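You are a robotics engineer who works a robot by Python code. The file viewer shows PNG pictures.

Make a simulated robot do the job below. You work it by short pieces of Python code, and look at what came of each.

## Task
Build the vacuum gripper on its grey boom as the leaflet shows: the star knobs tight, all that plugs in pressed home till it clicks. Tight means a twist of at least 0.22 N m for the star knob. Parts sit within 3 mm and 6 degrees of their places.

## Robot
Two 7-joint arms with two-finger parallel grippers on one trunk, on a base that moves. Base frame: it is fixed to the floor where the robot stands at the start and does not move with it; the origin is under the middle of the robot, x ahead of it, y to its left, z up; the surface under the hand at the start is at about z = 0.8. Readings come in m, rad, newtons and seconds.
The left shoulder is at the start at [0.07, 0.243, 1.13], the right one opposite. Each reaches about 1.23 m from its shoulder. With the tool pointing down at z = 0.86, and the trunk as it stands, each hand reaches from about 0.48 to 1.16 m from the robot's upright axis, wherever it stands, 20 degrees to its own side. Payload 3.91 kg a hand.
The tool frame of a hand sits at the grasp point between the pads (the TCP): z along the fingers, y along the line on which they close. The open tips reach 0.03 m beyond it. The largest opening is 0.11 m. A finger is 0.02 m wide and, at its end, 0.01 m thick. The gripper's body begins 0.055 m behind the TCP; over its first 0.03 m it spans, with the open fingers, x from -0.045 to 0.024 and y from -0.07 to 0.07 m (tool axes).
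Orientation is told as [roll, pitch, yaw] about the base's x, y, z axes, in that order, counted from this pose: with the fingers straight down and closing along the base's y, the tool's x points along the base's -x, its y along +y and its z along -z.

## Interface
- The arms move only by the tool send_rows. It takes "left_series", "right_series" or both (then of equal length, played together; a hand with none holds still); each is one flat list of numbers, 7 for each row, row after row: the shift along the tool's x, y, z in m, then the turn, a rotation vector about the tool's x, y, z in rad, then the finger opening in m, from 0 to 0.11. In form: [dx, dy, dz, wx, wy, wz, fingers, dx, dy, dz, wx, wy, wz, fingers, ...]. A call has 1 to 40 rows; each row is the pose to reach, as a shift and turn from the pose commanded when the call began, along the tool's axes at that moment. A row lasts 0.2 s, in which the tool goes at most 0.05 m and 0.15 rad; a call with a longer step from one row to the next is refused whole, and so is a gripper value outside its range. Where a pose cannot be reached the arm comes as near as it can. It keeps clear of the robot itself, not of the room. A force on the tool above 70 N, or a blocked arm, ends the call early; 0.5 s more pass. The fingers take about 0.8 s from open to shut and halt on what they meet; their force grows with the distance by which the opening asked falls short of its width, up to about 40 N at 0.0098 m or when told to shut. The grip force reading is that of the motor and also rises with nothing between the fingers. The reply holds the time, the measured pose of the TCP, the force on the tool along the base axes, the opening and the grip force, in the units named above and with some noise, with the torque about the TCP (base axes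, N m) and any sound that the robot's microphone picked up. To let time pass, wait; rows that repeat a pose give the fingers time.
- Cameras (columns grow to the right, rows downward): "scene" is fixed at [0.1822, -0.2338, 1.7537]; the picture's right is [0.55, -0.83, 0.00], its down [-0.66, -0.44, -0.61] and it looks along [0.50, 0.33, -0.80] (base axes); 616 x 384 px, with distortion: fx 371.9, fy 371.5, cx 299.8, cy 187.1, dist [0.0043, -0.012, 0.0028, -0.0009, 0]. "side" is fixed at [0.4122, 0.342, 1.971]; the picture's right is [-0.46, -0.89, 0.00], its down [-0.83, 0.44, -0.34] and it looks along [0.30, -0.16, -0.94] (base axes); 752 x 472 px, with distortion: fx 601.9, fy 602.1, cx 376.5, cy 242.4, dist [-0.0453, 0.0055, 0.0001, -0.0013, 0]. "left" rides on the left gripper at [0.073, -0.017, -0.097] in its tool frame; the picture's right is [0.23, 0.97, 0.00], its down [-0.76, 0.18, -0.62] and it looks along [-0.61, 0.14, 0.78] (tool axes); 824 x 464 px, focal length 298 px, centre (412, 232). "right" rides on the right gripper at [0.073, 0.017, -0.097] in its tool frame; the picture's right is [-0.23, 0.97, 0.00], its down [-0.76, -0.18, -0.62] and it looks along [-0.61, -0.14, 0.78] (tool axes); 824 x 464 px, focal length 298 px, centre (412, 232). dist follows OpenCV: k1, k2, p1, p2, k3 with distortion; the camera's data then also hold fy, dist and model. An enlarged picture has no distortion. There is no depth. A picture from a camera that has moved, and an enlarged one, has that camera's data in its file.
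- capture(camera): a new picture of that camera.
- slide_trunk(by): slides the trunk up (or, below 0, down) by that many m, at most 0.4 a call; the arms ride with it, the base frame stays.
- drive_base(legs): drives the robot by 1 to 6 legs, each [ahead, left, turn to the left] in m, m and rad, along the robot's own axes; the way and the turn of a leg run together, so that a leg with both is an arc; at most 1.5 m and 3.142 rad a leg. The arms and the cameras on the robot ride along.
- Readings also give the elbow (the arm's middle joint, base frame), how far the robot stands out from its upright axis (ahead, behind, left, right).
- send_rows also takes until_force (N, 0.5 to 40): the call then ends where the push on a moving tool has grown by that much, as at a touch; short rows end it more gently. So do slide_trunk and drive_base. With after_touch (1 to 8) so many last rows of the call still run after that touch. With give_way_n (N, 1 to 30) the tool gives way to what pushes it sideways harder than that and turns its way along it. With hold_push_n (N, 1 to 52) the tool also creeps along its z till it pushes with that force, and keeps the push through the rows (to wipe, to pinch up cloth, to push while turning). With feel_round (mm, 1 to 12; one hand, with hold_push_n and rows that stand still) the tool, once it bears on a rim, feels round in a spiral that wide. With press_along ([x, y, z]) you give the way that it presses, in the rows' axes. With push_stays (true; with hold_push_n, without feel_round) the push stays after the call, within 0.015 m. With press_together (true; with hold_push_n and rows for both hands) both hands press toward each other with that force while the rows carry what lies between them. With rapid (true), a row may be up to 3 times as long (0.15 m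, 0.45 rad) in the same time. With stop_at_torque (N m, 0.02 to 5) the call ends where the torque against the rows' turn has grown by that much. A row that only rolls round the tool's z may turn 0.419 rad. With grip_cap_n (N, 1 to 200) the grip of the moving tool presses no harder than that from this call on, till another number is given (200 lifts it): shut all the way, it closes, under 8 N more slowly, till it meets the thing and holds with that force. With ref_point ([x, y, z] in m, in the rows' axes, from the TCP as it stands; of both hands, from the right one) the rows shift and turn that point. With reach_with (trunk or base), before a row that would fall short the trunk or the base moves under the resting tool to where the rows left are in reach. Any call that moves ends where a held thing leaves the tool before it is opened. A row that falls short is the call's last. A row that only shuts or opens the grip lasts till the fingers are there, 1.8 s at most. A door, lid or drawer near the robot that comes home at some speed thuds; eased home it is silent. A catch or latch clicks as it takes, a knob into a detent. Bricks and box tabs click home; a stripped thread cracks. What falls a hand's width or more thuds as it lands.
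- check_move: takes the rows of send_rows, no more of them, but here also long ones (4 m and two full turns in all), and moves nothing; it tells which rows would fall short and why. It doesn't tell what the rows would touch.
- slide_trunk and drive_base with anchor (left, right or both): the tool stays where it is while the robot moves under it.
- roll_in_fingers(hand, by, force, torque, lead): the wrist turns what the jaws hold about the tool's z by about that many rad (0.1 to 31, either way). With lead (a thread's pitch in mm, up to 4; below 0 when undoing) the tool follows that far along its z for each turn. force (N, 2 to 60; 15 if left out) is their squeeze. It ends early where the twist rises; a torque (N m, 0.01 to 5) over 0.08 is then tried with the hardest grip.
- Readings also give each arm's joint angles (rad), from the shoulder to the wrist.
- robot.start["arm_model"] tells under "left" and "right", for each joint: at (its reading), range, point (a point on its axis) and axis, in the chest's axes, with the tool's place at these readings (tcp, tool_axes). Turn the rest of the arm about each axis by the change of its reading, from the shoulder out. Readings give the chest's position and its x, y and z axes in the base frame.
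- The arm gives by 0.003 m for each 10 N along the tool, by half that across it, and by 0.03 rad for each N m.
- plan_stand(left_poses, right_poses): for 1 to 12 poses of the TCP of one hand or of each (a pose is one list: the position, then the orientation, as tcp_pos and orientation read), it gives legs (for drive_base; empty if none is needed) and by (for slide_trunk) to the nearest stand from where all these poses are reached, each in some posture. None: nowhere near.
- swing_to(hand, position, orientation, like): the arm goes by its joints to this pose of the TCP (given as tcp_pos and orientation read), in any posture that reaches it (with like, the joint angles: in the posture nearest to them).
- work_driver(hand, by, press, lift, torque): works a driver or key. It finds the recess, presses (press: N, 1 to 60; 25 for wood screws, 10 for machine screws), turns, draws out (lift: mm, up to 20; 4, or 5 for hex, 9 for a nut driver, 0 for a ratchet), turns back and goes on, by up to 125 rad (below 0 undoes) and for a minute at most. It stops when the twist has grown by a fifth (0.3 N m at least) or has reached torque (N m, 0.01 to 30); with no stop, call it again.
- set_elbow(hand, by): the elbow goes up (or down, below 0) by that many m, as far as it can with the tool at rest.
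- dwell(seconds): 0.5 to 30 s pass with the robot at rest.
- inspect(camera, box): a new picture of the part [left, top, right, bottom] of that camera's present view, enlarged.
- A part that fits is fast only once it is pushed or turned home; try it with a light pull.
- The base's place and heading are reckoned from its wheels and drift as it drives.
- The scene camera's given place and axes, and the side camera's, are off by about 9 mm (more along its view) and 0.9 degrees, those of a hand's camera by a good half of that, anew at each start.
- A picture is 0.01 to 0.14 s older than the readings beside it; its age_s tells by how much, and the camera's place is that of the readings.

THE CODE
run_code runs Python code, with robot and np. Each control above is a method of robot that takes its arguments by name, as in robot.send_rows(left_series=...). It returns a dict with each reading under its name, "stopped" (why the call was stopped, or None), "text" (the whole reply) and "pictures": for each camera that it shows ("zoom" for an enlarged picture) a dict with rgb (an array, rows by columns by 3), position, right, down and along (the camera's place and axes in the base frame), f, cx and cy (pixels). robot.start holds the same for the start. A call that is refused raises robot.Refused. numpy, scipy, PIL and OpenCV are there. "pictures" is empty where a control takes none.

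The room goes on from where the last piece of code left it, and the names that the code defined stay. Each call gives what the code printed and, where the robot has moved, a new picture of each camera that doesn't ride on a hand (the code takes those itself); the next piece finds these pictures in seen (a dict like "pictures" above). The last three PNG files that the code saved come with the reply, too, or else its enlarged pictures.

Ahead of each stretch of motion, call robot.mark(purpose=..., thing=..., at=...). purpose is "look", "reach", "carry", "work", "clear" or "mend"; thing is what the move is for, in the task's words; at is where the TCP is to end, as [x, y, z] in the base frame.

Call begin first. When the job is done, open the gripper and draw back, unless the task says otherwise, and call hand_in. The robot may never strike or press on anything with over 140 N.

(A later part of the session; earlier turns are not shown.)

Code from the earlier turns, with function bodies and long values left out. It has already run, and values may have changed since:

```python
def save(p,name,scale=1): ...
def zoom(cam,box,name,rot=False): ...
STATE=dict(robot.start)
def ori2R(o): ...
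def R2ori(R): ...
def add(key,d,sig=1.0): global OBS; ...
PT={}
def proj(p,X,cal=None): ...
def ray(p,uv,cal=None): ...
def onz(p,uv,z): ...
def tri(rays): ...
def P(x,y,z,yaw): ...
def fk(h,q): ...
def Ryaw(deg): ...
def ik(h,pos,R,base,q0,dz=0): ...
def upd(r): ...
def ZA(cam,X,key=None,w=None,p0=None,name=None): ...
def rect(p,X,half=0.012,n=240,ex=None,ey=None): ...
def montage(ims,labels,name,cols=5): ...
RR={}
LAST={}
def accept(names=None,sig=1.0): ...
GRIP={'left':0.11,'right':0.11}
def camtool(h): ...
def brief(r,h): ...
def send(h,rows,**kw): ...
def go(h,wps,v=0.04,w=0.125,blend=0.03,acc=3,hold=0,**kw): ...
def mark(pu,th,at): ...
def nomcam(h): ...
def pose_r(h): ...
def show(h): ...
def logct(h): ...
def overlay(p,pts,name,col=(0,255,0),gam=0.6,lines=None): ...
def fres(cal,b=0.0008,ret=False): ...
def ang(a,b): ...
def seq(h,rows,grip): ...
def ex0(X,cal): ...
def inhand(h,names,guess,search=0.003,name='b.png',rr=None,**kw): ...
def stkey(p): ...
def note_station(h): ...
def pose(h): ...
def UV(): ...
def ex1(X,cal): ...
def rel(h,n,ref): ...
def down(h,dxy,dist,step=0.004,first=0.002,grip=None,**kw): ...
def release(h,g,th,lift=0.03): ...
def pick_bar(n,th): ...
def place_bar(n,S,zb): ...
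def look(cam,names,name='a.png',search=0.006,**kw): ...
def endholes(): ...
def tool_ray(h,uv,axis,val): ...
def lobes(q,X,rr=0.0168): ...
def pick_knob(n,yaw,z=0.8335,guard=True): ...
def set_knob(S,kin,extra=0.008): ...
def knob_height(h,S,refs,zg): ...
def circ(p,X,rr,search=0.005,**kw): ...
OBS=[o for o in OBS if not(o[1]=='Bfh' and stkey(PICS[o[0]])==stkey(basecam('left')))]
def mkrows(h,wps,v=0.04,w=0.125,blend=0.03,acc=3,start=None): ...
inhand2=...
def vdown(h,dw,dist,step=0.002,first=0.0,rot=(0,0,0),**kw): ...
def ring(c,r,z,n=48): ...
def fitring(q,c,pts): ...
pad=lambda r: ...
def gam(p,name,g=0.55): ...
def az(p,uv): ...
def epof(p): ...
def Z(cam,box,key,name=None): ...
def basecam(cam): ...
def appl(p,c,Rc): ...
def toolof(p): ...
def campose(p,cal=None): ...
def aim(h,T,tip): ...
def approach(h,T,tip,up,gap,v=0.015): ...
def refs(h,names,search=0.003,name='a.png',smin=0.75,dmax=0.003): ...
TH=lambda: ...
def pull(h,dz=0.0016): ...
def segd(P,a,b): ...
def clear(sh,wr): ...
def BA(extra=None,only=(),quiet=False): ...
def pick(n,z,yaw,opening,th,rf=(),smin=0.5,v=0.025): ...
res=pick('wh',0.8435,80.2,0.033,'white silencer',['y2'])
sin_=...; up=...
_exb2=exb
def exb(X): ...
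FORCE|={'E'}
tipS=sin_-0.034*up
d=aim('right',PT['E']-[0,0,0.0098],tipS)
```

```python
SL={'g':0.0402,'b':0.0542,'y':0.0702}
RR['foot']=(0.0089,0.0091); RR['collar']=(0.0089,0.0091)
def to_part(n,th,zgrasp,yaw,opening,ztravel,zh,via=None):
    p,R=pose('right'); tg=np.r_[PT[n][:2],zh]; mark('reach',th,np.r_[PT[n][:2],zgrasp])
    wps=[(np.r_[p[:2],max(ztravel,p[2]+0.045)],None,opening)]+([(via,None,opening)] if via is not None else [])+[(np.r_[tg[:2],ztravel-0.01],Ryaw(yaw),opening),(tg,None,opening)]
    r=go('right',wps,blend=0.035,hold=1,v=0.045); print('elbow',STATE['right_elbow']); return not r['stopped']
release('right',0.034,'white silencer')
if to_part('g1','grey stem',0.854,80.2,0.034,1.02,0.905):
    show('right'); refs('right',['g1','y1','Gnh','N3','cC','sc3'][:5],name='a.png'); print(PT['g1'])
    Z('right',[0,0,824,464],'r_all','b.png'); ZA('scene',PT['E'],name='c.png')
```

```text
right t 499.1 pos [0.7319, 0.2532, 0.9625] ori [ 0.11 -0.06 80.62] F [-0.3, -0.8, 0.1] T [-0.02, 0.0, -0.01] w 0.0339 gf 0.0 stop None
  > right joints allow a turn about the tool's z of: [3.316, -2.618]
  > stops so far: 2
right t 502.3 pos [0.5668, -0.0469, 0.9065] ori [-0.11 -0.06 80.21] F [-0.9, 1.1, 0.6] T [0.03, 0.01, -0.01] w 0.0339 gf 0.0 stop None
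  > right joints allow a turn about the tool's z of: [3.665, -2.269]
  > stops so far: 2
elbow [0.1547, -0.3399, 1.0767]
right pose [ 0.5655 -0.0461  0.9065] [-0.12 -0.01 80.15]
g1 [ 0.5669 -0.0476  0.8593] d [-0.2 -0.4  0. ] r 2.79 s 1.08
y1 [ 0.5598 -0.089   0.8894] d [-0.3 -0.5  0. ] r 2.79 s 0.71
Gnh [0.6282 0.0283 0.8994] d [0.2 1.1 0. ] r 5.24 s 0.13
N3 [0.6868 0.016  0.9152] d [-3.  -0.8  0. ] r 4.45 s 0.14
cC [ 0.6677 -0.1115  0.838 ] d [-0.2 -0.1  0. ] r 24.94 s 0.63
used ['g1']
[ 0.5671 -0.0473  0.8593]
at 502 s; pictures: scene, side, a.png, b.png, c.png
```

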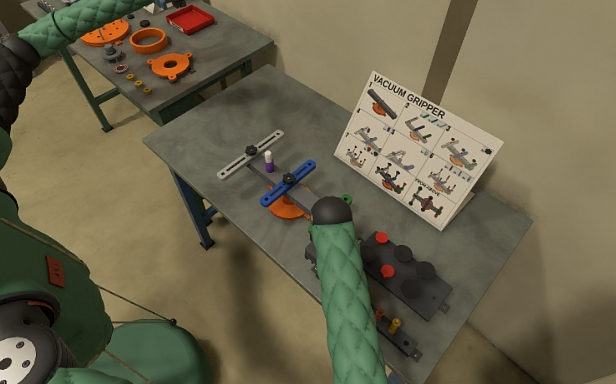

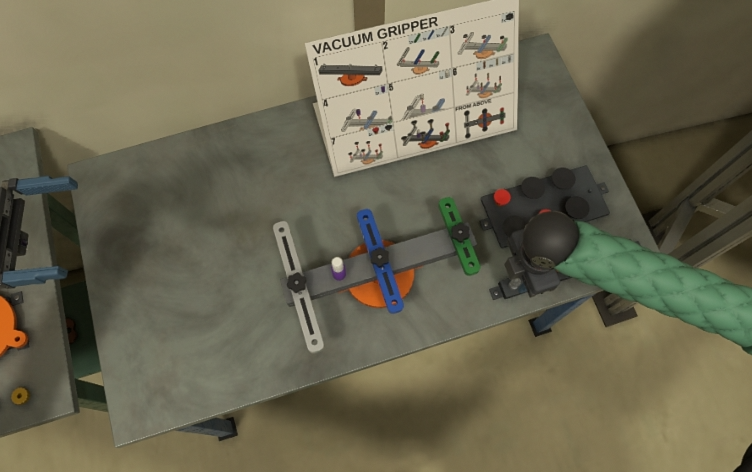

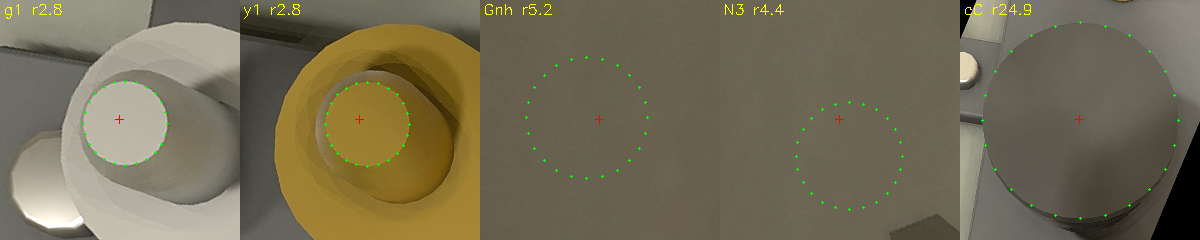

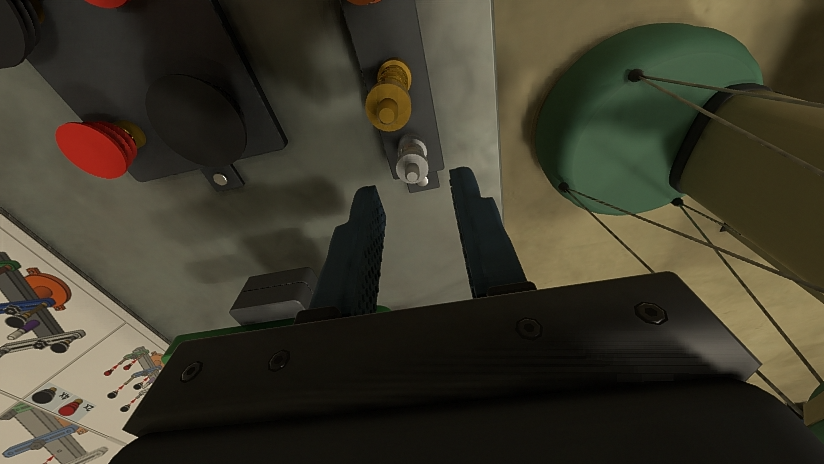

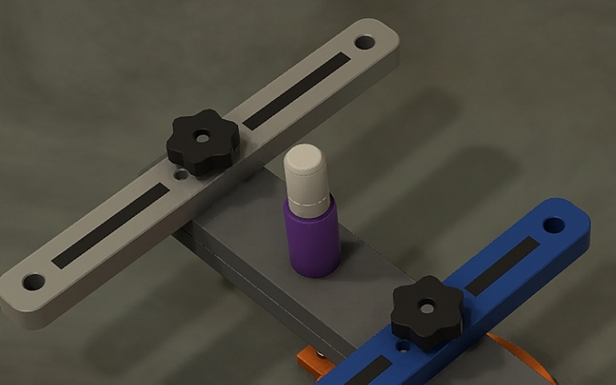

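```python
def stem_inhand(n,tin,up,name='b.png'):
    h='right'; p0=note_station(h); p,R=toolof(p0); L=SL[n[0]]; nz=R@up; ex=R[:,1]-nz*(R[:,1]@nz); ex/=np.linalg.norm(ex); ey=np.cross(ex,nz); out={}; ims=[]
    for nm,dz,rr,arc in [('tip',0,RR['g1'],None),('collar',0.009,RR['collar'],(205,350)),('foot',L-0.010,RR['foot'],(222,345))]:
        X=p+R@(tin-dz*up); q=ZA(h,X,p0=p0); C,r,s,vis=circ(q,X,rr,0.002,ex=ex,ey=ey,arc=arc); o=R.T@(C-p); out[nm]=(o,s); ims.append(vis); print(nm,np.round(o*1000,2),'s',round(s,2))
    montage(ims,list(out),name); return out
def carry(th,T,tipin,ztravel,hover,yaw,final,via=None):
    p,R=pose('right'); Rn=Ryaw(yaw); tg=np.asarray(T)+[0,0,hover]-Rn@(tipin*[1,1,0]); mark('carry',th,np.r_[tg[:2],final])
    wps=[(np.r_[p[:2],ztravel],None,0)]+([(via,None,0)] if via is not None else [])+[(np.r_[tg[:2],max(ztravel,tg[2]+0.015)],Rn,0),(tg,None,0)]
    rows=mkrows('right',wps,blend=0.035,acc=4,v=0.045); r=send('right',np.r_[rows,rows[-1:]]); print('elbow',STATE['right_elbow']); return not r['stopped']
res=pick('g1',0.854,80.2,0.03,'grey stem',['y1'])
if res:
    tin,up=res; so=stem_inhand('g1',tin,up,'d.png')
    if carry('grey stem',PT['Wfh'],tin,1.01,0.068,80.2,0.935):
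        show('right'); so=stem_inhand('g1',tin,up)
        refs('right',['Wfh','N1','Wnh']); Z('right',[0,0,824,464],'r_all','c.png')
```

```text
right t 503.5 pos [0.5681, -0.049, 0.8545] ori [-0.06 -0.06 80.21] F [0.7, -0.3, -0.5] T [-0.02, 0.01, -0.01] w 0.03 gf 0.0 stop None
  > right joints allow a turn about the tool's z of: [3.665, -2.269]
  > stops so far: 2
g1 [ 0.5678 -0.0474  0.8593] d [ 0.8 -0.1  0. ] r 2.8 s 0.93
y1 [ 0.5608 -0.0889  0.8894] d [ 0.7 -0.3  0. ] r 2.81 s 0.75
part in tool [-0.4558 -0.2128 -5.1382]
right t 504.9 pos [0.5691, -0.0483, 0.8546] ori [-0.06 -0.06 80.21] F [-0.9, -0.5, -0.9] T [-0.01, -0.01, 0.03] w 0.0166 gf 39.9 stop None
  > right joints allow a turn about the tool's z of: [3.665, -2.269]
  > stops so far: 2
g1 tool mm [-0.6699 -0.0412 -5.1378] 0.0027990571386185934 0.7207859609431744
tip [-0.67 -0.04 -5.14] s 0.72
collar [-0.72 -0.1   3.86] s 0.68
foot [-2.47 -1.35 25.06] s 0.64
right t 509.1 pos [0.858, 0.3115, 0.9668] ori [-0.06  0.06 80.21] F [0.9, -1.1, -0.9] T [0.02, -0.01, -0.01] w 0.0166 gf 39.9 stop None
  > right joints allow a turn about the tool's z of: [3.491, -2.443]
  > stops so far: 2
elbow [0.5184, -0.0619, 1.0998]
right pose [0.8562 0.3126 0.9668] [ 0.    0.09 80.2 ]
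tip [-0.67 -0.04 -5.14] s 0.74
collar [-0.65 -0.08  3.86] s 0.82
foot [-0.06  0.07 25.06] s 0.76
Wfh [0.8549 0.3127 0.8993] d [-0.5 -0.6  0. ] r 5.4 s 0.86
N1 [0.7431 0.3319 0.9154] d [-0.5 -0.4  0. ] r 4.84 s 1.26
Wnh out
used ['Wfh', 'N1']
at 509 s; pictures: scene, side, b.png, a.png, c.png
```

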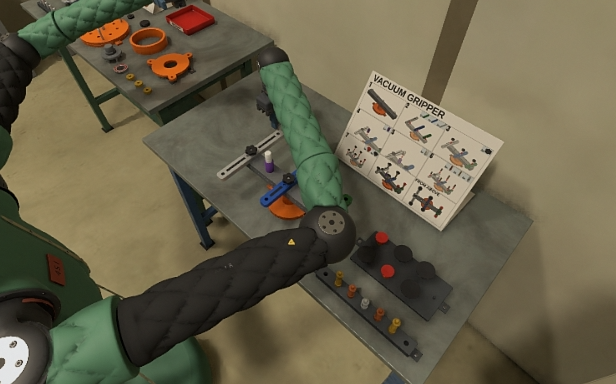

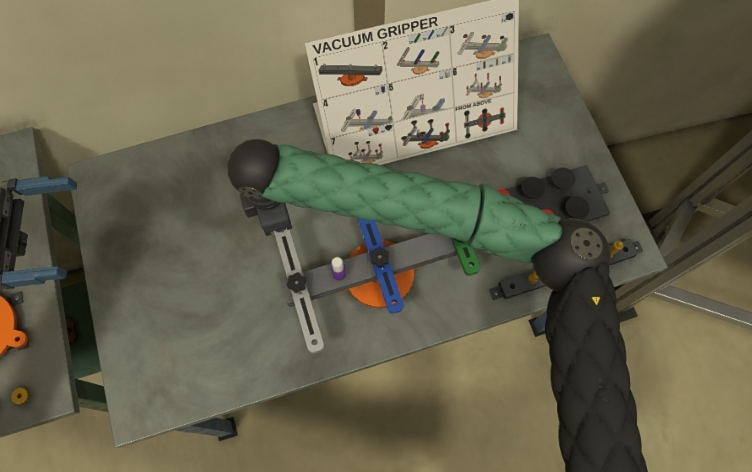

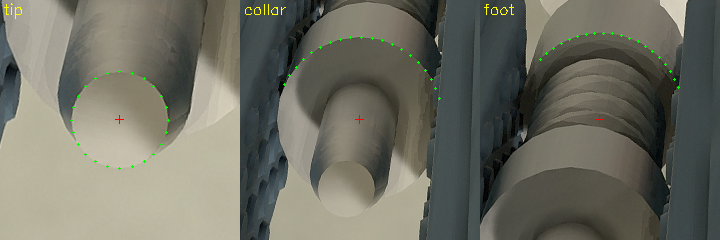

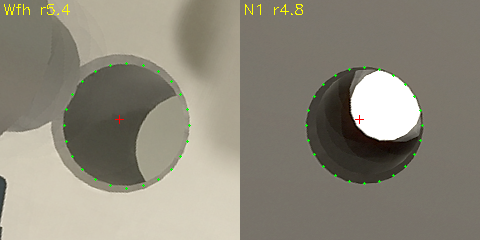

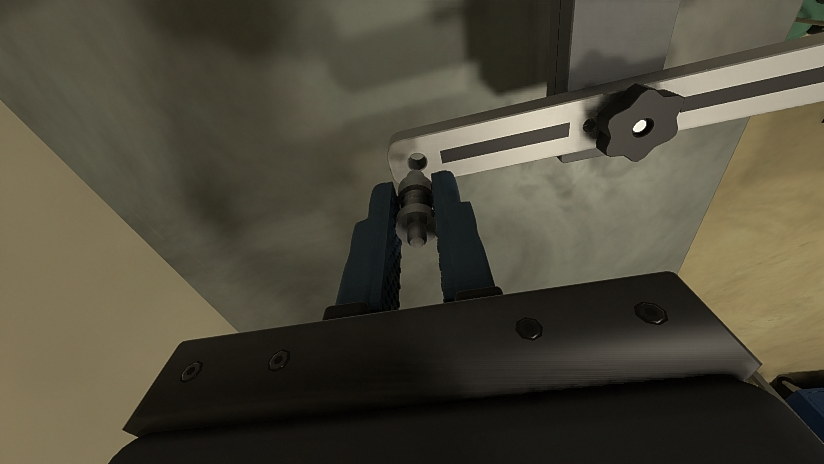

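```python
for n in ['H']+[a+b+'h' for a in 'WBG' for b in 'nf']: RR[n]=(0.005,0.0062,[(0.0051,0.00535,0),(0.0059,0.00615,0.0008)])
OBS=[o for o in OBS if o[0]!=LAST['Wfh'][0]]
refs('right',['Wfh'])
def plug(th,T,tip,up,depth,rf,gap0,force=14,extra=0.005,gain=0.7):
    h='right'; aim(h,T(),tip)
    r=approach(h,T(),tip,up,gap0)
    if r['stopped']: return None
    refs(h,rf); d=aim(h,T(),tip); p,R=pose(h)
    mark('work',th,p+d-[0,0,depth])
    r=vdown(h,d*gain,-d[2]+depth+extra,step=0.002,first=0.001,until_force=force)
    refs(h,rf); d=aim(h,T()-[0,0,depth],tip)
    return 'snap' in r['text'] or 'click' in r['text']
def foot_of(n,tin,up): return tin-SL[n[0]]*up
top=lambda n:(lambda:PT[n]+[0,0,0.0008])
ok=plug('grey stem',top('Wfh'),foot_of('g1',tin+[0.0001,0,0],up),up,0.0,['N1'],0.016); print(ok)
if ok: pull('right',0.0016)
Z('right',[340,110,500,270],'r_s','b.png'); ZA('scene',PT['Wfh'],name='c.png');
```

```text
Wfh [0.8553 0.3133 0.8994] d [0.  0.1 0. ] r 5.97 s 0.94
used ['Wfh']
target - tip (mm) [ -1.43  -0.18 -31.61]
right t 510.0 pos [0.8577, 0.3123, 0.9515] ori [-0.06 -0.06 80.21] F [0.6, 0.4, -0.9] T [-0.02, -0.01, -0.03] w 0.0166 gf 40.0 stop None
  > right joints allow a turn about the tool's z of: [3.491, -2.443]
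  > stops so far: 2
N1 [0.7435 0.3341 0.9155] d [-0.1  1.9  0. ] r 4.87 s 1.23
used ['N1']
target - tip (mm) [ -0.49   1.08 -15.98]
right t 512.6 pos [0.8568, 0.3125, 0.9356] ori [-0.23  0.06 80.1 ] F [4.7, 0.6, 11.0] T [0.01, -0.05, 0.0] w 0.0166 gf 39.8 stop None
  > right joints allow a turn about the tool's z of: [3.491, -2.443]
  > heard: snap
  > stops so far: 2
N1 [0.7432 0.3327 0.9155] d [-0.3  0.4  0. ] r 4.88 s 1.19
used ['N1']
target - tip (mm) [-0.39  0.11 -0.97]
True
right t 513.4 pos [0.8569, 0.3125, 0.9356] ori [-0.17 -0.06 80.27] F [2.0, 2.1, 1.9] T [0.04, -0.07, -0.01] w 0.0166 gf 40.6 stop None
  > right joints allow a turn about the tool's z of: [3.491, -2.443]
  > stops so far: 2
at 513 s; pictures: scene, side, a.png, b.png, c.png
```

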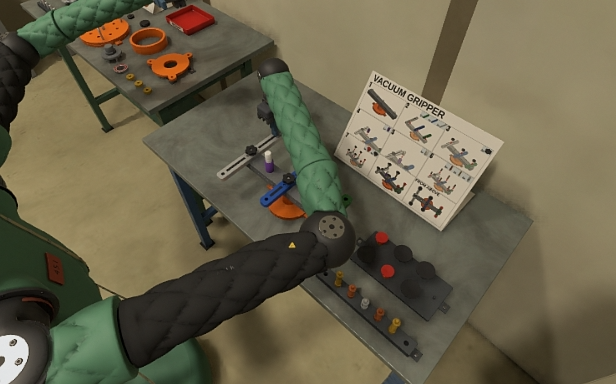

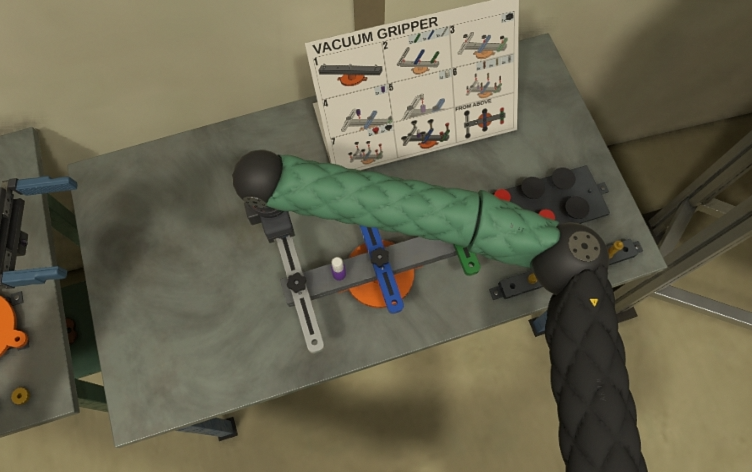

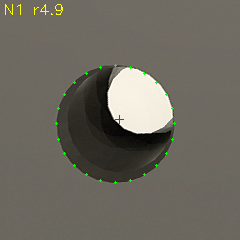

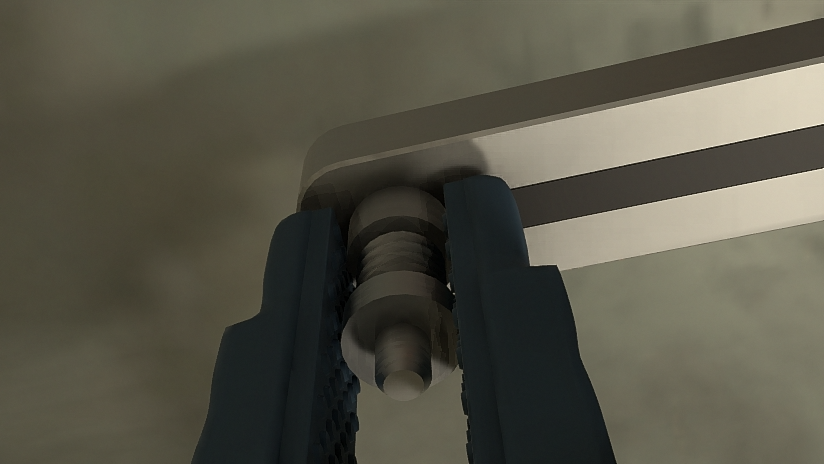

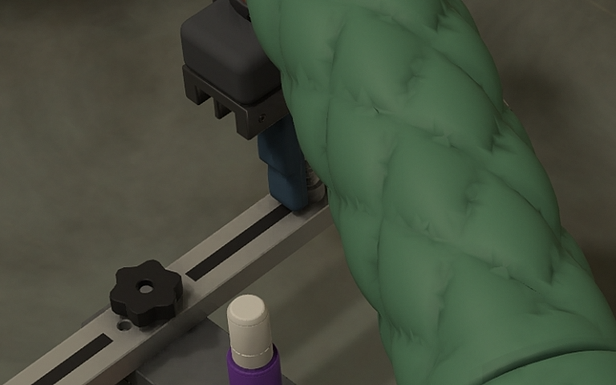

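```python
def pull(h,F=4.0,k=2300):
    f0=np.array(STATE[h+'_force']); p,R=pose(h); lat=np.r_[f0[:2]*0.0001,0] if np.linalg.norm(f0[:2])>2.5 else np.zeros(3)
    d=R.T@(lat+[0,0,(F+f0[2])/k])
    r=send(h,[list(d*0.6)+[0,0,0,GRIP[h]]]+[list(d)+[0,0,0,GRIP[h]]]*4); return r
r=pull('right')
```

```text
right t 514.5 pos [0.8569, 0.3125, 0.9356] ori [-0.06  0.06 80.27] F [-2.5, 0.5, -5.5] T [0.02, -0.06, -0.01] w 0.0166 gf 40.4 stop None
  > right joints allow a turn about the tool's z of: [3.491, -2.443]
  > stops so far: 2
at 515 s; pictures: scene, side
```

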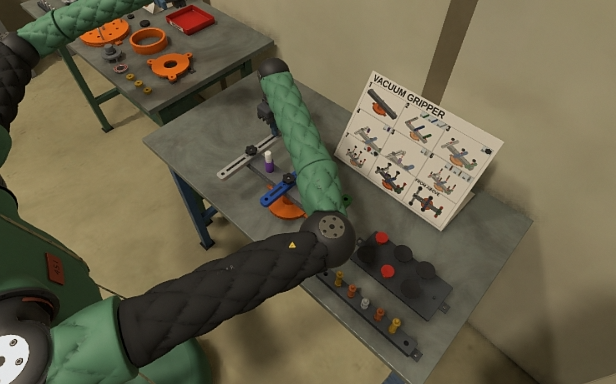

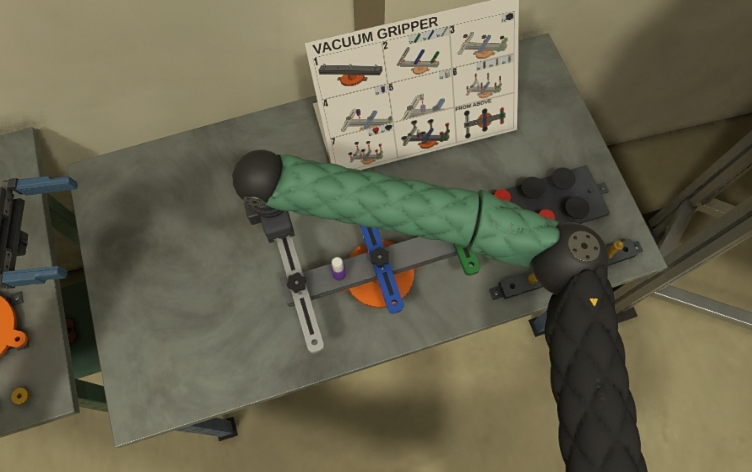

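```python
def fetch_stem(n,th,hole,rf_pick,rf_place,ztr_in,ztr_out,zh=0.905,via_in=None,via_out=None):
    global tin,up
    if not to_part(n,th,0.854,80.2,0.034,ztr_in,zh,via_in): return False
    ok=refs('right',[n]+rf_pick,name='d.png',smin=0.65)
    if n not in ok: print('CHECK hover'); return False
    res=pick(n,0.854,80.2,0.03,th,rf_pick)
    if not res: return False
    tin,up=res
    if not carry(th,PT[hole],tin,ztr_out,0.068,80.2,0.935,via_out): return False
    show('right'); stem_inhand(n,tin,up)
    refs('right',[hole]+rf_place); Z('right',[0,0,824,464],'r_all','c.png'); return True
release('right',0.034,'grey stem')
print(fetch_stem('g2','grey stem','Wnh',['b2','b1','r2'],['N1','Wfh'],1.01,0.99))
```

```text
right t 516.0 pos [0.8556, 0.3106, 0.936] ori [ 0.    0.06 80.1 ] F [-1.2, -0.4, -0.1] T [0.01, 0.01, 0.01] w 0.0339 gf 0.1 stop None
  > right joints allow a turn about the tool's z of: [3.491, -2.443]
  > stops so far: 2
right t 520.3 pos [0.5483, -0.171, 0.9068] ori [ 0.   -0.11 80.21] F [-0.1, -0.4, -0.5] T [-0.02, -0.01, -0.03] w 0.0339 gf 0.0 stop None
  > right joints allow a turn about the tool's z of: [3.84, -1.92]
  > stops so far: 2
elbow [0.0733, -0.3486, 1.0904]
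g2 [ 0.5461 -0.1716  0.8594] d [ 0.2 -0.1  0. ] r 2.8 s 1.22
b2 [ 0.539  -0.2132  0.8734] d [ 0.2 -0.2  0. ] r 2.8 s 0.57
b1 [ 0.5532 -0.1297  0.8731] d [0.4 0.1 0. ] r 2.82 s 1.01
r2 [ 0.6566 -0.1802  0.8381] d [0.6 0.3 0. ] r 17.03 s 1.17
used ['g2', 'b1', 'r2']
right t 521.5 pos [0.5478, -0.1723, 0.8533] ori [ 0.11 -0.11 80.21] F [0.1, -0.5, -0.3] T [0.03, 0.01, 0.02] w 0.0299 gf 0.0 stop None
  > right joints allow a turn about the tool's z of: [3.84, -1.92]
  > stops so far: 2
g2 [ 0.5454 -0.1714  0.8593] d [-0.5  0.2  0. ] r 2.81 s 1.53
b2 [ 0.5383 -0.213   0.8734] d [-0.5  0.1  0. ] r 2.79 s 0.78
b1 [ 0.5543 -0.1292  0.8732] d [1.4 0.7 0. ] r 2.62 s 0.14
r2 [ 0.6554 -0.1802  0.8383] d [-0.7  0.2  0. ] r 16.96 s 1.15
part in tool [ 0.0356  0.7304 -5.4886]
right t 522.9 pos [0.5474, -0.172, 0.853] ori [ 0.11 -0.11 80.21] F [0.3, 0.2, -0.2] T [-0.03, -0.02, -0.02] w 0.017 gf 39.9 stop None
  > right joints allow a turn about the tool's z of: [3.84, -1.92]
  > stops so far: 2
g2 tool mm [-0.0489 -0.1919 -5.4888] 0.002826147706556913 1.3285245128753538
right t 527.6 pos [0.6331, 0.3501, 0.9664] ori [ 0.11 -0.11 80.21] F [-0.1, 0.4, -1.3] T [0.02, -0.02, -0.01] w 0.017 gf 39.6 stop None
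  > right joints allow a turn about the tool's z of: [2.967, -2.793]
  > stops so far: 2
elbow [0.4729, -0.1237, 1.0848]
right pose [0.632  0.3505 0.9662] [ 0.08 -0.03 80.2 ]
tip [-0.04 -0.16 -5.49] s 0.65
collar [ 0.15 -0.19  3.51] s 0.79
foot [-1.91 -1.48 24.71] s 0.65
Wnh [0.6327 0.3509 0.8993] d [0.3 0.2 0. ] r 5.98 s 0.88
N1 [0.7444 0.3326 0.9155] d [0.9 0.3 0. ] r 4.42 s 0.78
Wfh [0.8548 0.312  0.8994] d [-0.6 -1.3  0. ] r 5.28 s 0.29
used ['Wnh', 'N1']
True
at 528 s; pictures: scene, side, b.png, a.png, c.png
```

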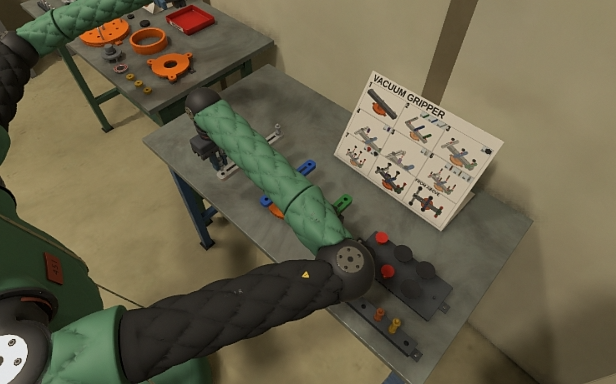

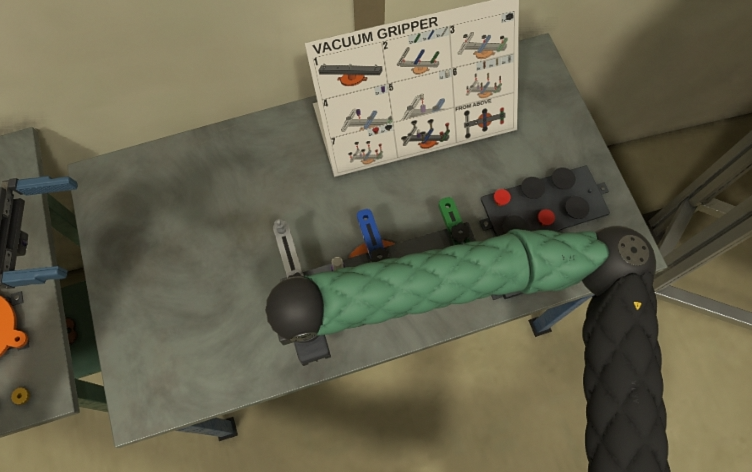

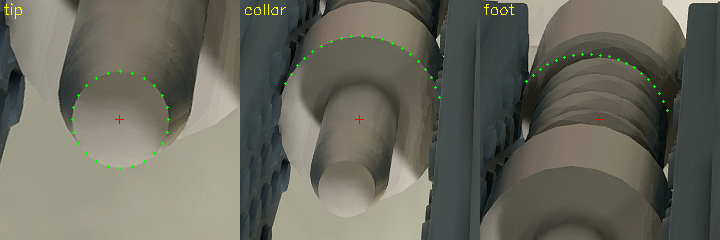

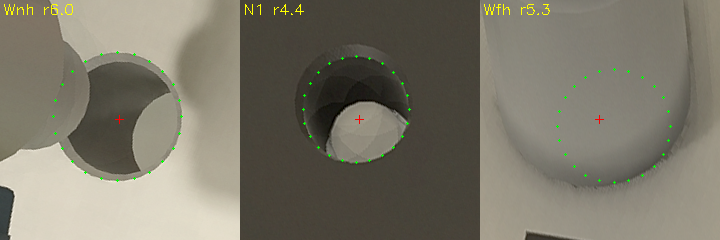

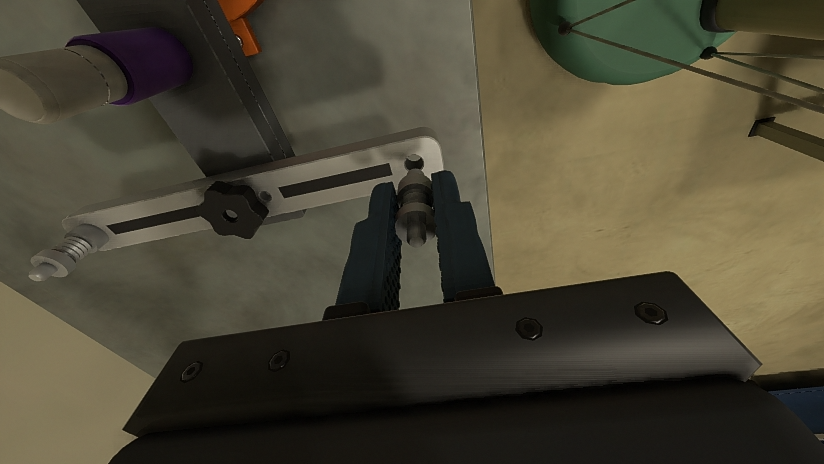

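```python
STEMAT={}
def newtip(hole,kind):
    n='T'+hole[:2]; STEMAT[n]=(hole,SL[kind]); PT[n]=PT[hole]+[0,0,0.0008+SL[kind]]; RR[n]=RR['g1']; FORCE.add(n); return n
_exb3=exb
def exb(X):
    r=list(_exb3(X))
    for n,(hole,L) in STEMAT.items():
        if n in X and hole in X: r+=list((X[n]-X[hole]-[0,0,0.0008+L])/np.array([0.0003,0.0003,0.0005]))
    return np.array(r)
newtip('Wfh','g'); refs('right',['TWf']); print(PT['TWf']-PT['Wfh'])
ok=plug('grey stem',top('Wnh'),foot_of('g2',tin,up),up,0.0,['N1','TWf'],0.016); print(ok)
if ok: pull('right')
Z('right',[340,110,500,270],'r_s','b.png'); ZA('scene',PT['Wnh'],name='c.png');
```

```text
TWf [0.8578 0.3137 0.9404] d [2.4 0.5 0. ] r 2.82 s 0.8
used ['TWf']
[0.0001 0.0001 0.0418]
target - tip (mm) [  0.41   0.16 -30.76]
right t 528.5 pos [0.633, 0.35, 0.9506] ori [ 0.11 -0.11 80.21] F [0.3, 0.2, -1.0] T [0.0, 0.02, 0.04] w 0.017 gf 40.4 stop None
  > right joints allow a turn about the tool's z of: [2.967, -2.793]
  > stops so far: 2
N1 [0.7428 0.3329 0.9155] d [-0.7  0.6  0. ] r 4.37 s 0.79
TWf [0.8541 0.3139 0.9412] d [-1.4  0.5  0. ] r 2.78 s 0.86
used ['N1', 'TWf']
target - tip (mm) [ -0.05   0.43 -16.12]
right t 531.1 pos [0.6336, 0.3505, 0.9348] ori [-0.11 -0.23 80.21] F [1.8, 2.4, 11.0] T [-0.01, -0.09, 0.04] w 0.017 gf 40.1 stop None
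  > right joints allow a turn about the tool's z of: [3.142, -2.793]
  > heard: snap
  > stops so far: 2
N1 [0.7449 0.3336 0.9155] d [1.3 1.3 0. ] r 4.4 s 0.82
TWf out
used ['N1']
target - tip (mm) [-0.03 -0.49 -0.32]
True
right t 532.2 pos [0.6337, 0.3505, 0.9348] ori [ 0.   -0.23 80.21] F [1.1, 2.4, -5.2] T [0.06, -0.09, 0.02] w 0.017 gf 40.1 stop None
  > right joints allow a turn about the tool's z of: [3.142, -2.793]
  > stops so far: 2
at 532 s; pictures: scene, side, a.png, b.png, c.png
```

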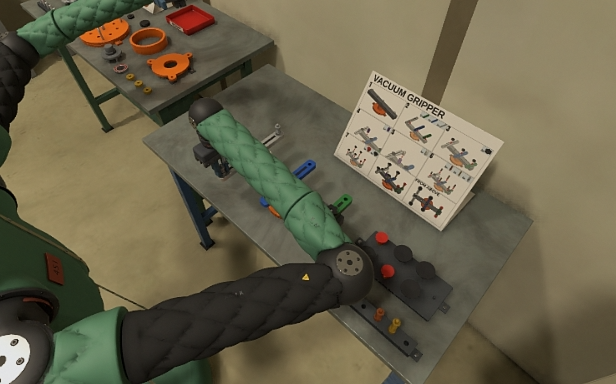

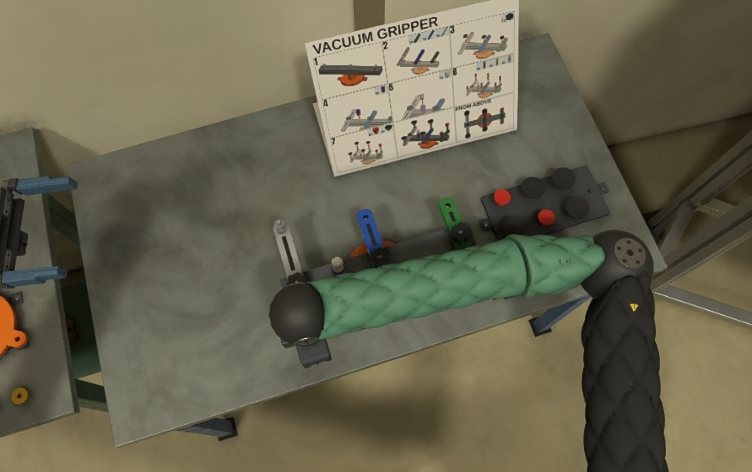

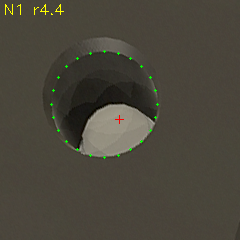

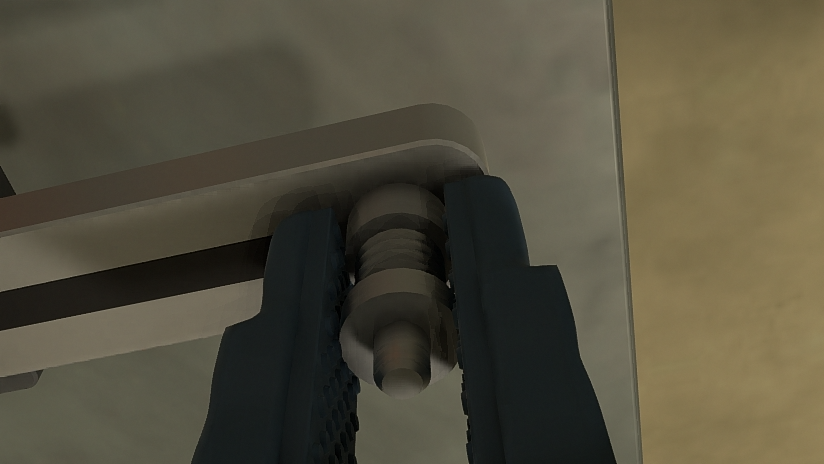

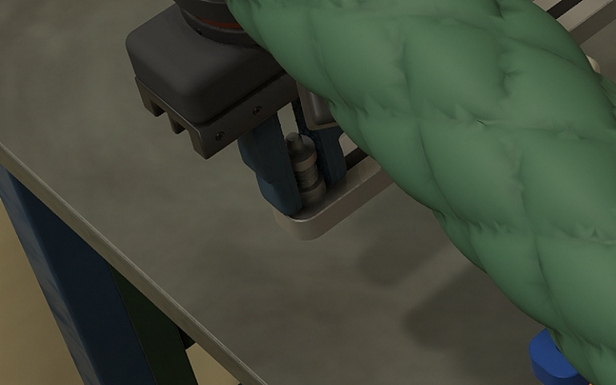

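```python
SL.update(g=0.041,b=0.055,y=0.071); STEMAT['TWf']=('Wfh',0.041); newtip('Wnh','g')
_pick=pick
def pick(n,*a,**k):
    sv=RR[n]
    if n[0]=='y': RR[n]=(0.0089,0.0091,[(0.0089,0.0091,-0.009)])
    try: return _pick(n,*a,**k)
    finally: RR[n]=sv
release('right',0.034,'grey stem')
print(fetch_stem('y1','gold stem','Bfh',['b1','r1'],['N2','TWf','TWn','N1'],0.995,1.0,zh=0.925))
```

```text
right t 533.4 pos [0.6325, 0.349, 0.9344] ori [ 0.   -0.23 80.21] F [-0.3, -0.2, -0.8] T [0.03, 0.03, 0.02] w 0.0337 gf 0.1 stop None
  > right joints allow a turn about the tool's z of: [3.142, -2.793]
  > stops so far: 2
right t 537.3 pos [0.562, -0.0891, 0.9289] ori [-0.17  0.23 80.21] F [-0.2, -0.6, 0.1] T [0.02, 0.0, -0.02] w 0.0337 gf 0.0 stop None
  > right joints allow a turn about the tool's z of: [3.665, -2.094]
  > stops so far: 2
elbow [0.1264, -0.3452, 1.0852]
y1 [ 0.5606 -0.0883  0.8894] d [0.5 0.4 0. ] r 2.78 s 1.02
b1 [ 0.5535 -0.1296  0.8732] d [0.7 0.3 0. ] r 2.79 s 0.86
r1 [ 0.7372 -0.1226  0.8381] d [0.3 0.7 0. ] r 16.92 s 1.1
used ['y1', 'b1', 'r1']
right t 538.7 pos [0.5632, -0.0896, 0.8531] ori [ 0.4  -0.11 80.21] F [0.2, -0.3, -0.1] T [-0.02, -0.01, -0.02] w 0.0299 gf 0.1 stop None
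  > right joints allow a turn about the tool's z of: [3.84, -2.094]
  > stops so far: 2
y1 [ 0.5605 -0.0898  0.8894] d [ 0.5 -1.2  0. ] r 8.9 s 0.91
b1 [ 0.5536 -0.1308  0.8732] d [ 0.6 -0.8  0. ] r 2.78 s 0.66
r1 [ 0.7359 -0.1239  0.8381] d [-0.9 -0.7  0. ] r 16.81 s 1.1
part in tool [  0.8987   0.8171 -35.8785]
right t 539.8 pos [0.5614, -0.0892, 0.8541] ori [ 0.4  -0.11 80.21] F [-0.7, 0.0, 0.7] T [-0.01, 0.02, 0.01] w 0.0168 gf 40.2 stop None
  > right joints allow a turn about the tool's z of: [3.84, -2.094]
  > stops so far: 2
y1 tool mm [ -0.081    0.035  -35.8782] 0.008919810656955744 0.7887681764006111
right t 544.1 pos [0.8033, 0.1582, 0.9687] ori [-0.06  0.06 80.16] F [0.3, 0.2, -0.9] T [-0.02, 0.03, 0.03] w 0.0168 gf 40.1 stop None
  > right joints allow a turn about the tool's z of: [3.665, -2.269]
  > stops so far: 2
elbow [0.4307, -0.1841, 1.0918]
right pose [0.8022 0.1595 0.9681] [-0.08  0.09 80.17]
tip [ -0.08   0.02 -35.88] s 0.65
collar [ -0.    -0.03 -26.88] s 0.98
foot [ 0.24 -0.03 25.12] s 0.86
Bfh [0.804  0.1595 0.8993] d [0.2 0.2 0. ] r 5.28 s 0.93
N2 [0.7165 0.175  0.9152] d [-0.2  0.4  0. ] r 4.85 s 1.24
TWf [0.8562 0.3123 0.9413] d [ 0.7 -1.   0. ] r 2.63 s 0.21
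TWn [0.6325 0.3513 0.9411] d [0.1 0.6 0. ] r 2.78 s 0.83
N1 [0.7457 0.3328 0.9155] d [2.1 0.5 0. ] r 4.35 s 0.14
used ['Bfh', 'N2', 'TWn']
True
at 544 s; pictures: scene, side, b.png, a.png, c.png
```

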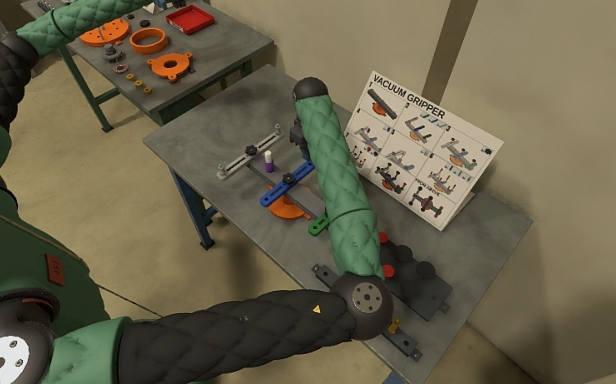

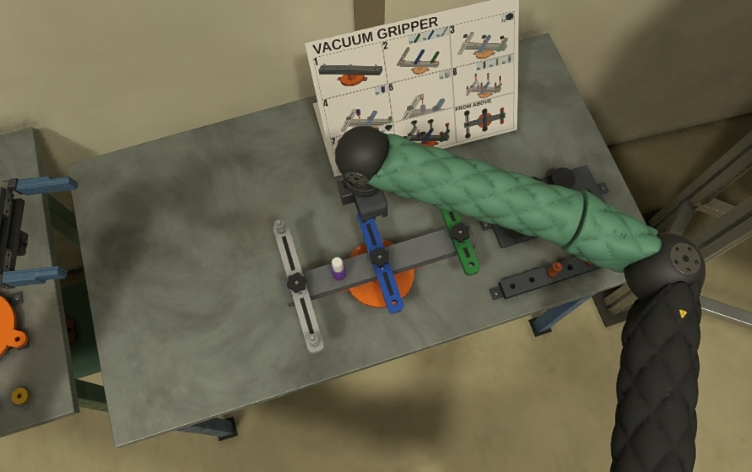

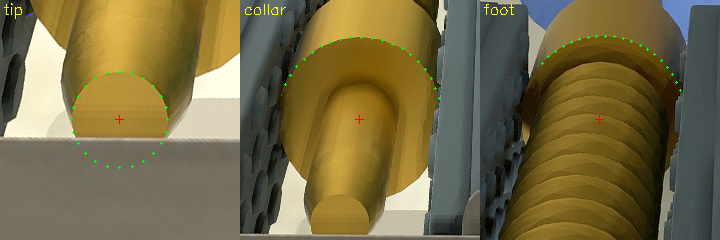

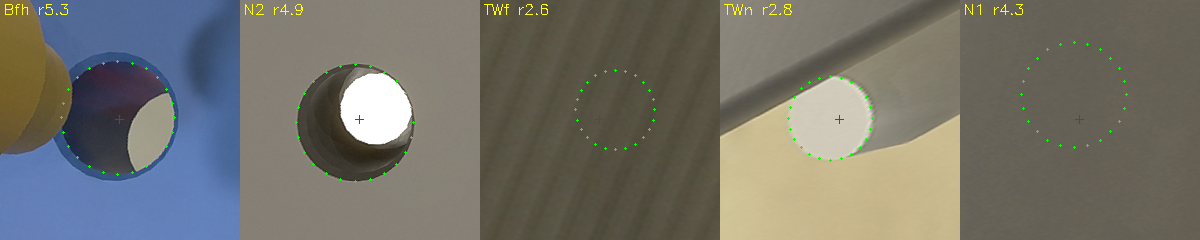

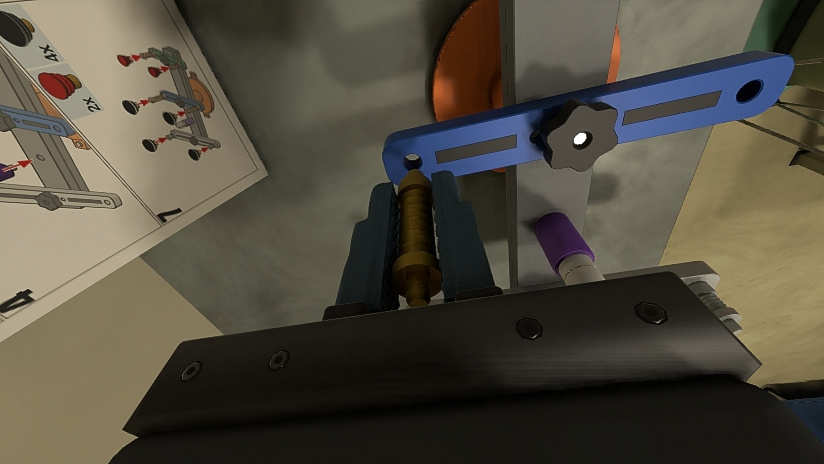

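```python
print(foot_of('y1',tin,up)*1000)
refs('right',['Bnh'])
ok=plug('gold stem',top('Bfh'),foot_of('y1',tin,up),up,0.0,['N2','Bnh'],0.016); print(ok)
if ok: pull('right')
Z('right',[340,110,500,310],'r_s','b.png'); ZA('left',PT['Bfh'],name='c.png');
```

```text
[-0.0069 -0.4224 35.1203]
Bnh [0.6301 0.1895 0.8993] d [-0.2 -0.   0. ] r 5.25 s 1.37
used ['Bnh']
target - tip (mm) [  1.26   0.03 -32.64]
right t 545.1 pos [0.8043, 0.1594, 0.9515] ori [ 0.4  -0.29 80.33] F [0.3, 0.0, -0.6] T [-0.01, -0.02, 0.04] w 0.0168 gf 40.1 stop None
  > right joints allow a turn about the tool's z of: [3.665, -2.269]
  > stops so far: 2
N2 [0.7159 0.176  0.9152] d [-0.8  1.4  0. ] r 4.87 s 1.24
Bnh [0.6295 0.1906 0.8994] d [-0.8  1.1  0. ] r 5.24 s 1.34
used ['N2', 'Bnh']
target - tip (mm) [  0.21  -0.03 -16.02]
right t 547.7 pos [0.805, 0.1591, 0.9338] ori [ 0.   -0.17 80.33] F [1.0, 0.8, 8.8] T [0.04, 0.0, -0.01] w 0.0168 gf 39.6 stop None
  > right joints allow a turn about the tool's z of: [3.665, -2.269]
  > heard: snap
  > stops so far: 2
N2 [0.7174 0.1736 0.9157] d [ 0.8 -0.9  0. ] r 4.81 s 1.27
Bnh out
used ['N2']
target - tip (mm) [-0.5  -0.52  0.12]
True
right t 548.8 pos [0.805, 0.1591, 0.9339] ori [ 0.06 -0.17 80.33] F [0.9, 3.0, -4.6] T [0.02, -0.07, 0.02] w 0.0168 gf 40.5 stop None
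  > right joints allow a turn about the tool's z of: [3.665, -2.269]
  > stops so far: 2
at 549 s; pictures: scene, side, a.png, b.png, c.png
```

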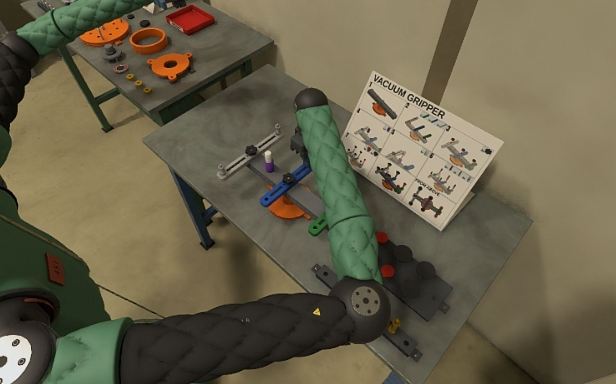

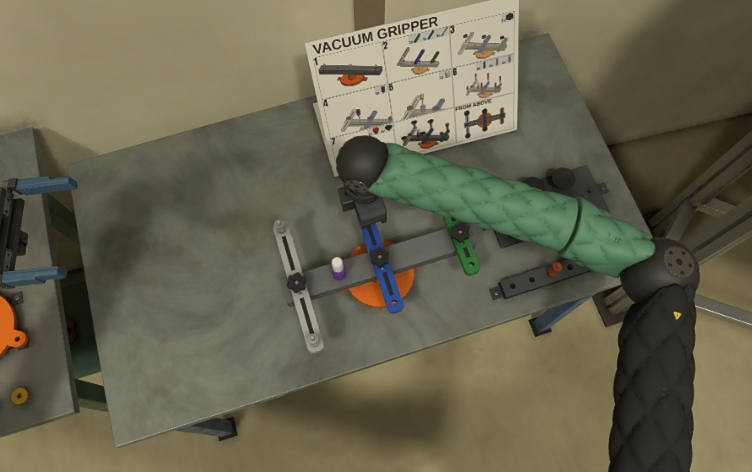

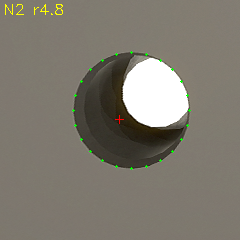

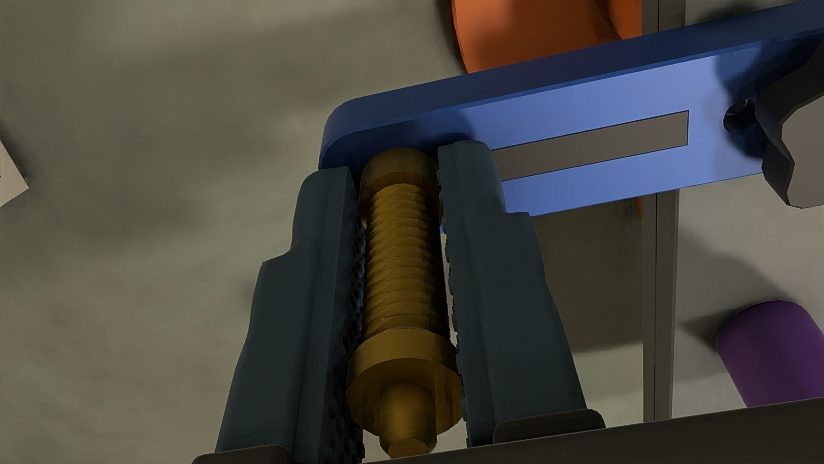

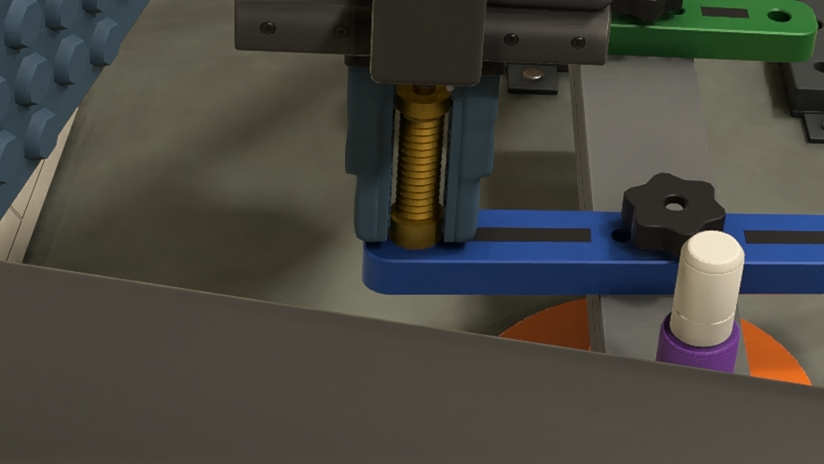

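```python
newtip('Bfh','y')
release('right',0.034,'gold stem')
print(fetch_stem('y2','gold stem','Bnh',['b2','cD','cB'],['N2','TWn','TBf'],1.04,0.99,zh=0.925))
```

```text
right t 549.6 pos [0.8051, 0.1575, 0.9362] ori [ 0.06 -0.06 80.21] F [1.2, -0.5, -0.4] T [0.0, 0.01, 0.0] w 0.0339 gf 0.1 stop None
  > right joints allow a turn about the tool's z of: [3.665, -2.269]
  > stops so far: 2
right t 554.4 pos [0.5354, -0.255, 0.9223] ori [ 0.06 -0.17 80.33] F [-1.5, -0.2, -0.4] T [0.03, -0.03, 0.02] w 0.0339 gf 0.1 stop None
  > right joints allow a turn about the tool's z of: [4.014, -1.745]
  > stops so far: 2
elbow [0.0364, -0.3555, 1.1022]
y2 [ 0.5326 -0.2547  0.8894] d [ 0.8 -0.1  0. ] r 2.77 s 1.04
b2 [ 0.5397 -0.2133  0.8734] d [ 0.9 -0.2  0. ] r 2.79 s 1.03
cD [ 0.6449 -0.2496  0.8381] d [ 0.6 -0.1  0. ] r 24.88 s 0.74
cB [ 0.7139 -0.2614  0.8382] d [0.6 0.  0. ] r 24.87 s 1.0
used ['y2', 'b2', 'cD', 'cB']
right t 555.6 pos [0.5337, -0.2555, 0.8548] ori [-0.06  0.17 80.33] F [0.2, 0.1, 0.2] T [-0.03, 0.0, 0.0] w 0.03 gf 0.0 stop None
  > right joints allow a turn about the tool's z of: [4.014, -1.745]
  > stops so far: 2
y2 [ 0.5326 -0.2544  0.8895] d [0.8 0.1 0. ] r 8.98 s 0.96
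b2 [ 0.5397 -0.2107  0.8734] d [0.8 2.4 0. ] r 2.64 s 0.14
cD [ 0.6451 -0.2496  0.8381] d [ 0.8 -0.1  0. ] r 24.92 s 0.76
cB [ 0.7141 -0.2614  0.8382] d [ 0.8 -0.   0. ] r 24.93 s 1.16
part in tool [  0.3373  -0.6667 -34.5905]
right t 557.0 pos [0.5341, -0.2557, 0.8543] ori [-0.06  0.17 80.33] F [-0.1, 0.3, 0.6] T [0.0, 0.01, 0.0] w 0.017 gf 40.1 stop None
  > right joints allow a turn about the tool's z of: [4.014, -1.745]
  > stops so far: 2
y2 tool mm [ -0.5262  -0.0264 -34.5916] 0.009008161207081582 0.9311980485912122
right t 561.5 pos [0.6312, 0.1883, 0.9694] ori [ 0.    0.17 80.33] F [0.3, 0.3, -1.1] T [0.01, 0.02, -0.01] w 0.017 gf 39.9 stop None
  > right joints allow a turn about the tool's z of: [3.316, -2.618]
  > stops so far: 2
elbow [0.3703, -0.2369, 1.085]
right pose [0.63   0.1886 0.9693] [-0.02  0.15 80.26]
tip [ -0.61  -0.02 -34.59] s 0.82
collar [ -0.47  -0.03 -25.59] s 0.95
foot [-0.36 -0.01 26.41] s 0.8
Bnh [0.6302 0.1892 0.8994] d [-0.1 -0.3  0. ] r 5.25 s 0.96
N2 [0.7164 0.1743 0.9157] d [-0.3 -0.3  0. ] r 4.4 s 0.77
TWn [0.6312 0.3516 0.941 ] d [-1.4  0.7  0. ] r 2.87 s 0.21
TBf [0.8037 0.1593 0.9712] d [-0.2 -0.   0. ] r 2.79 s 0.69
used ['Bnh', 'N2']
True
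at 561 s; pictures: scene, side, b.png, a.png, c.png
```

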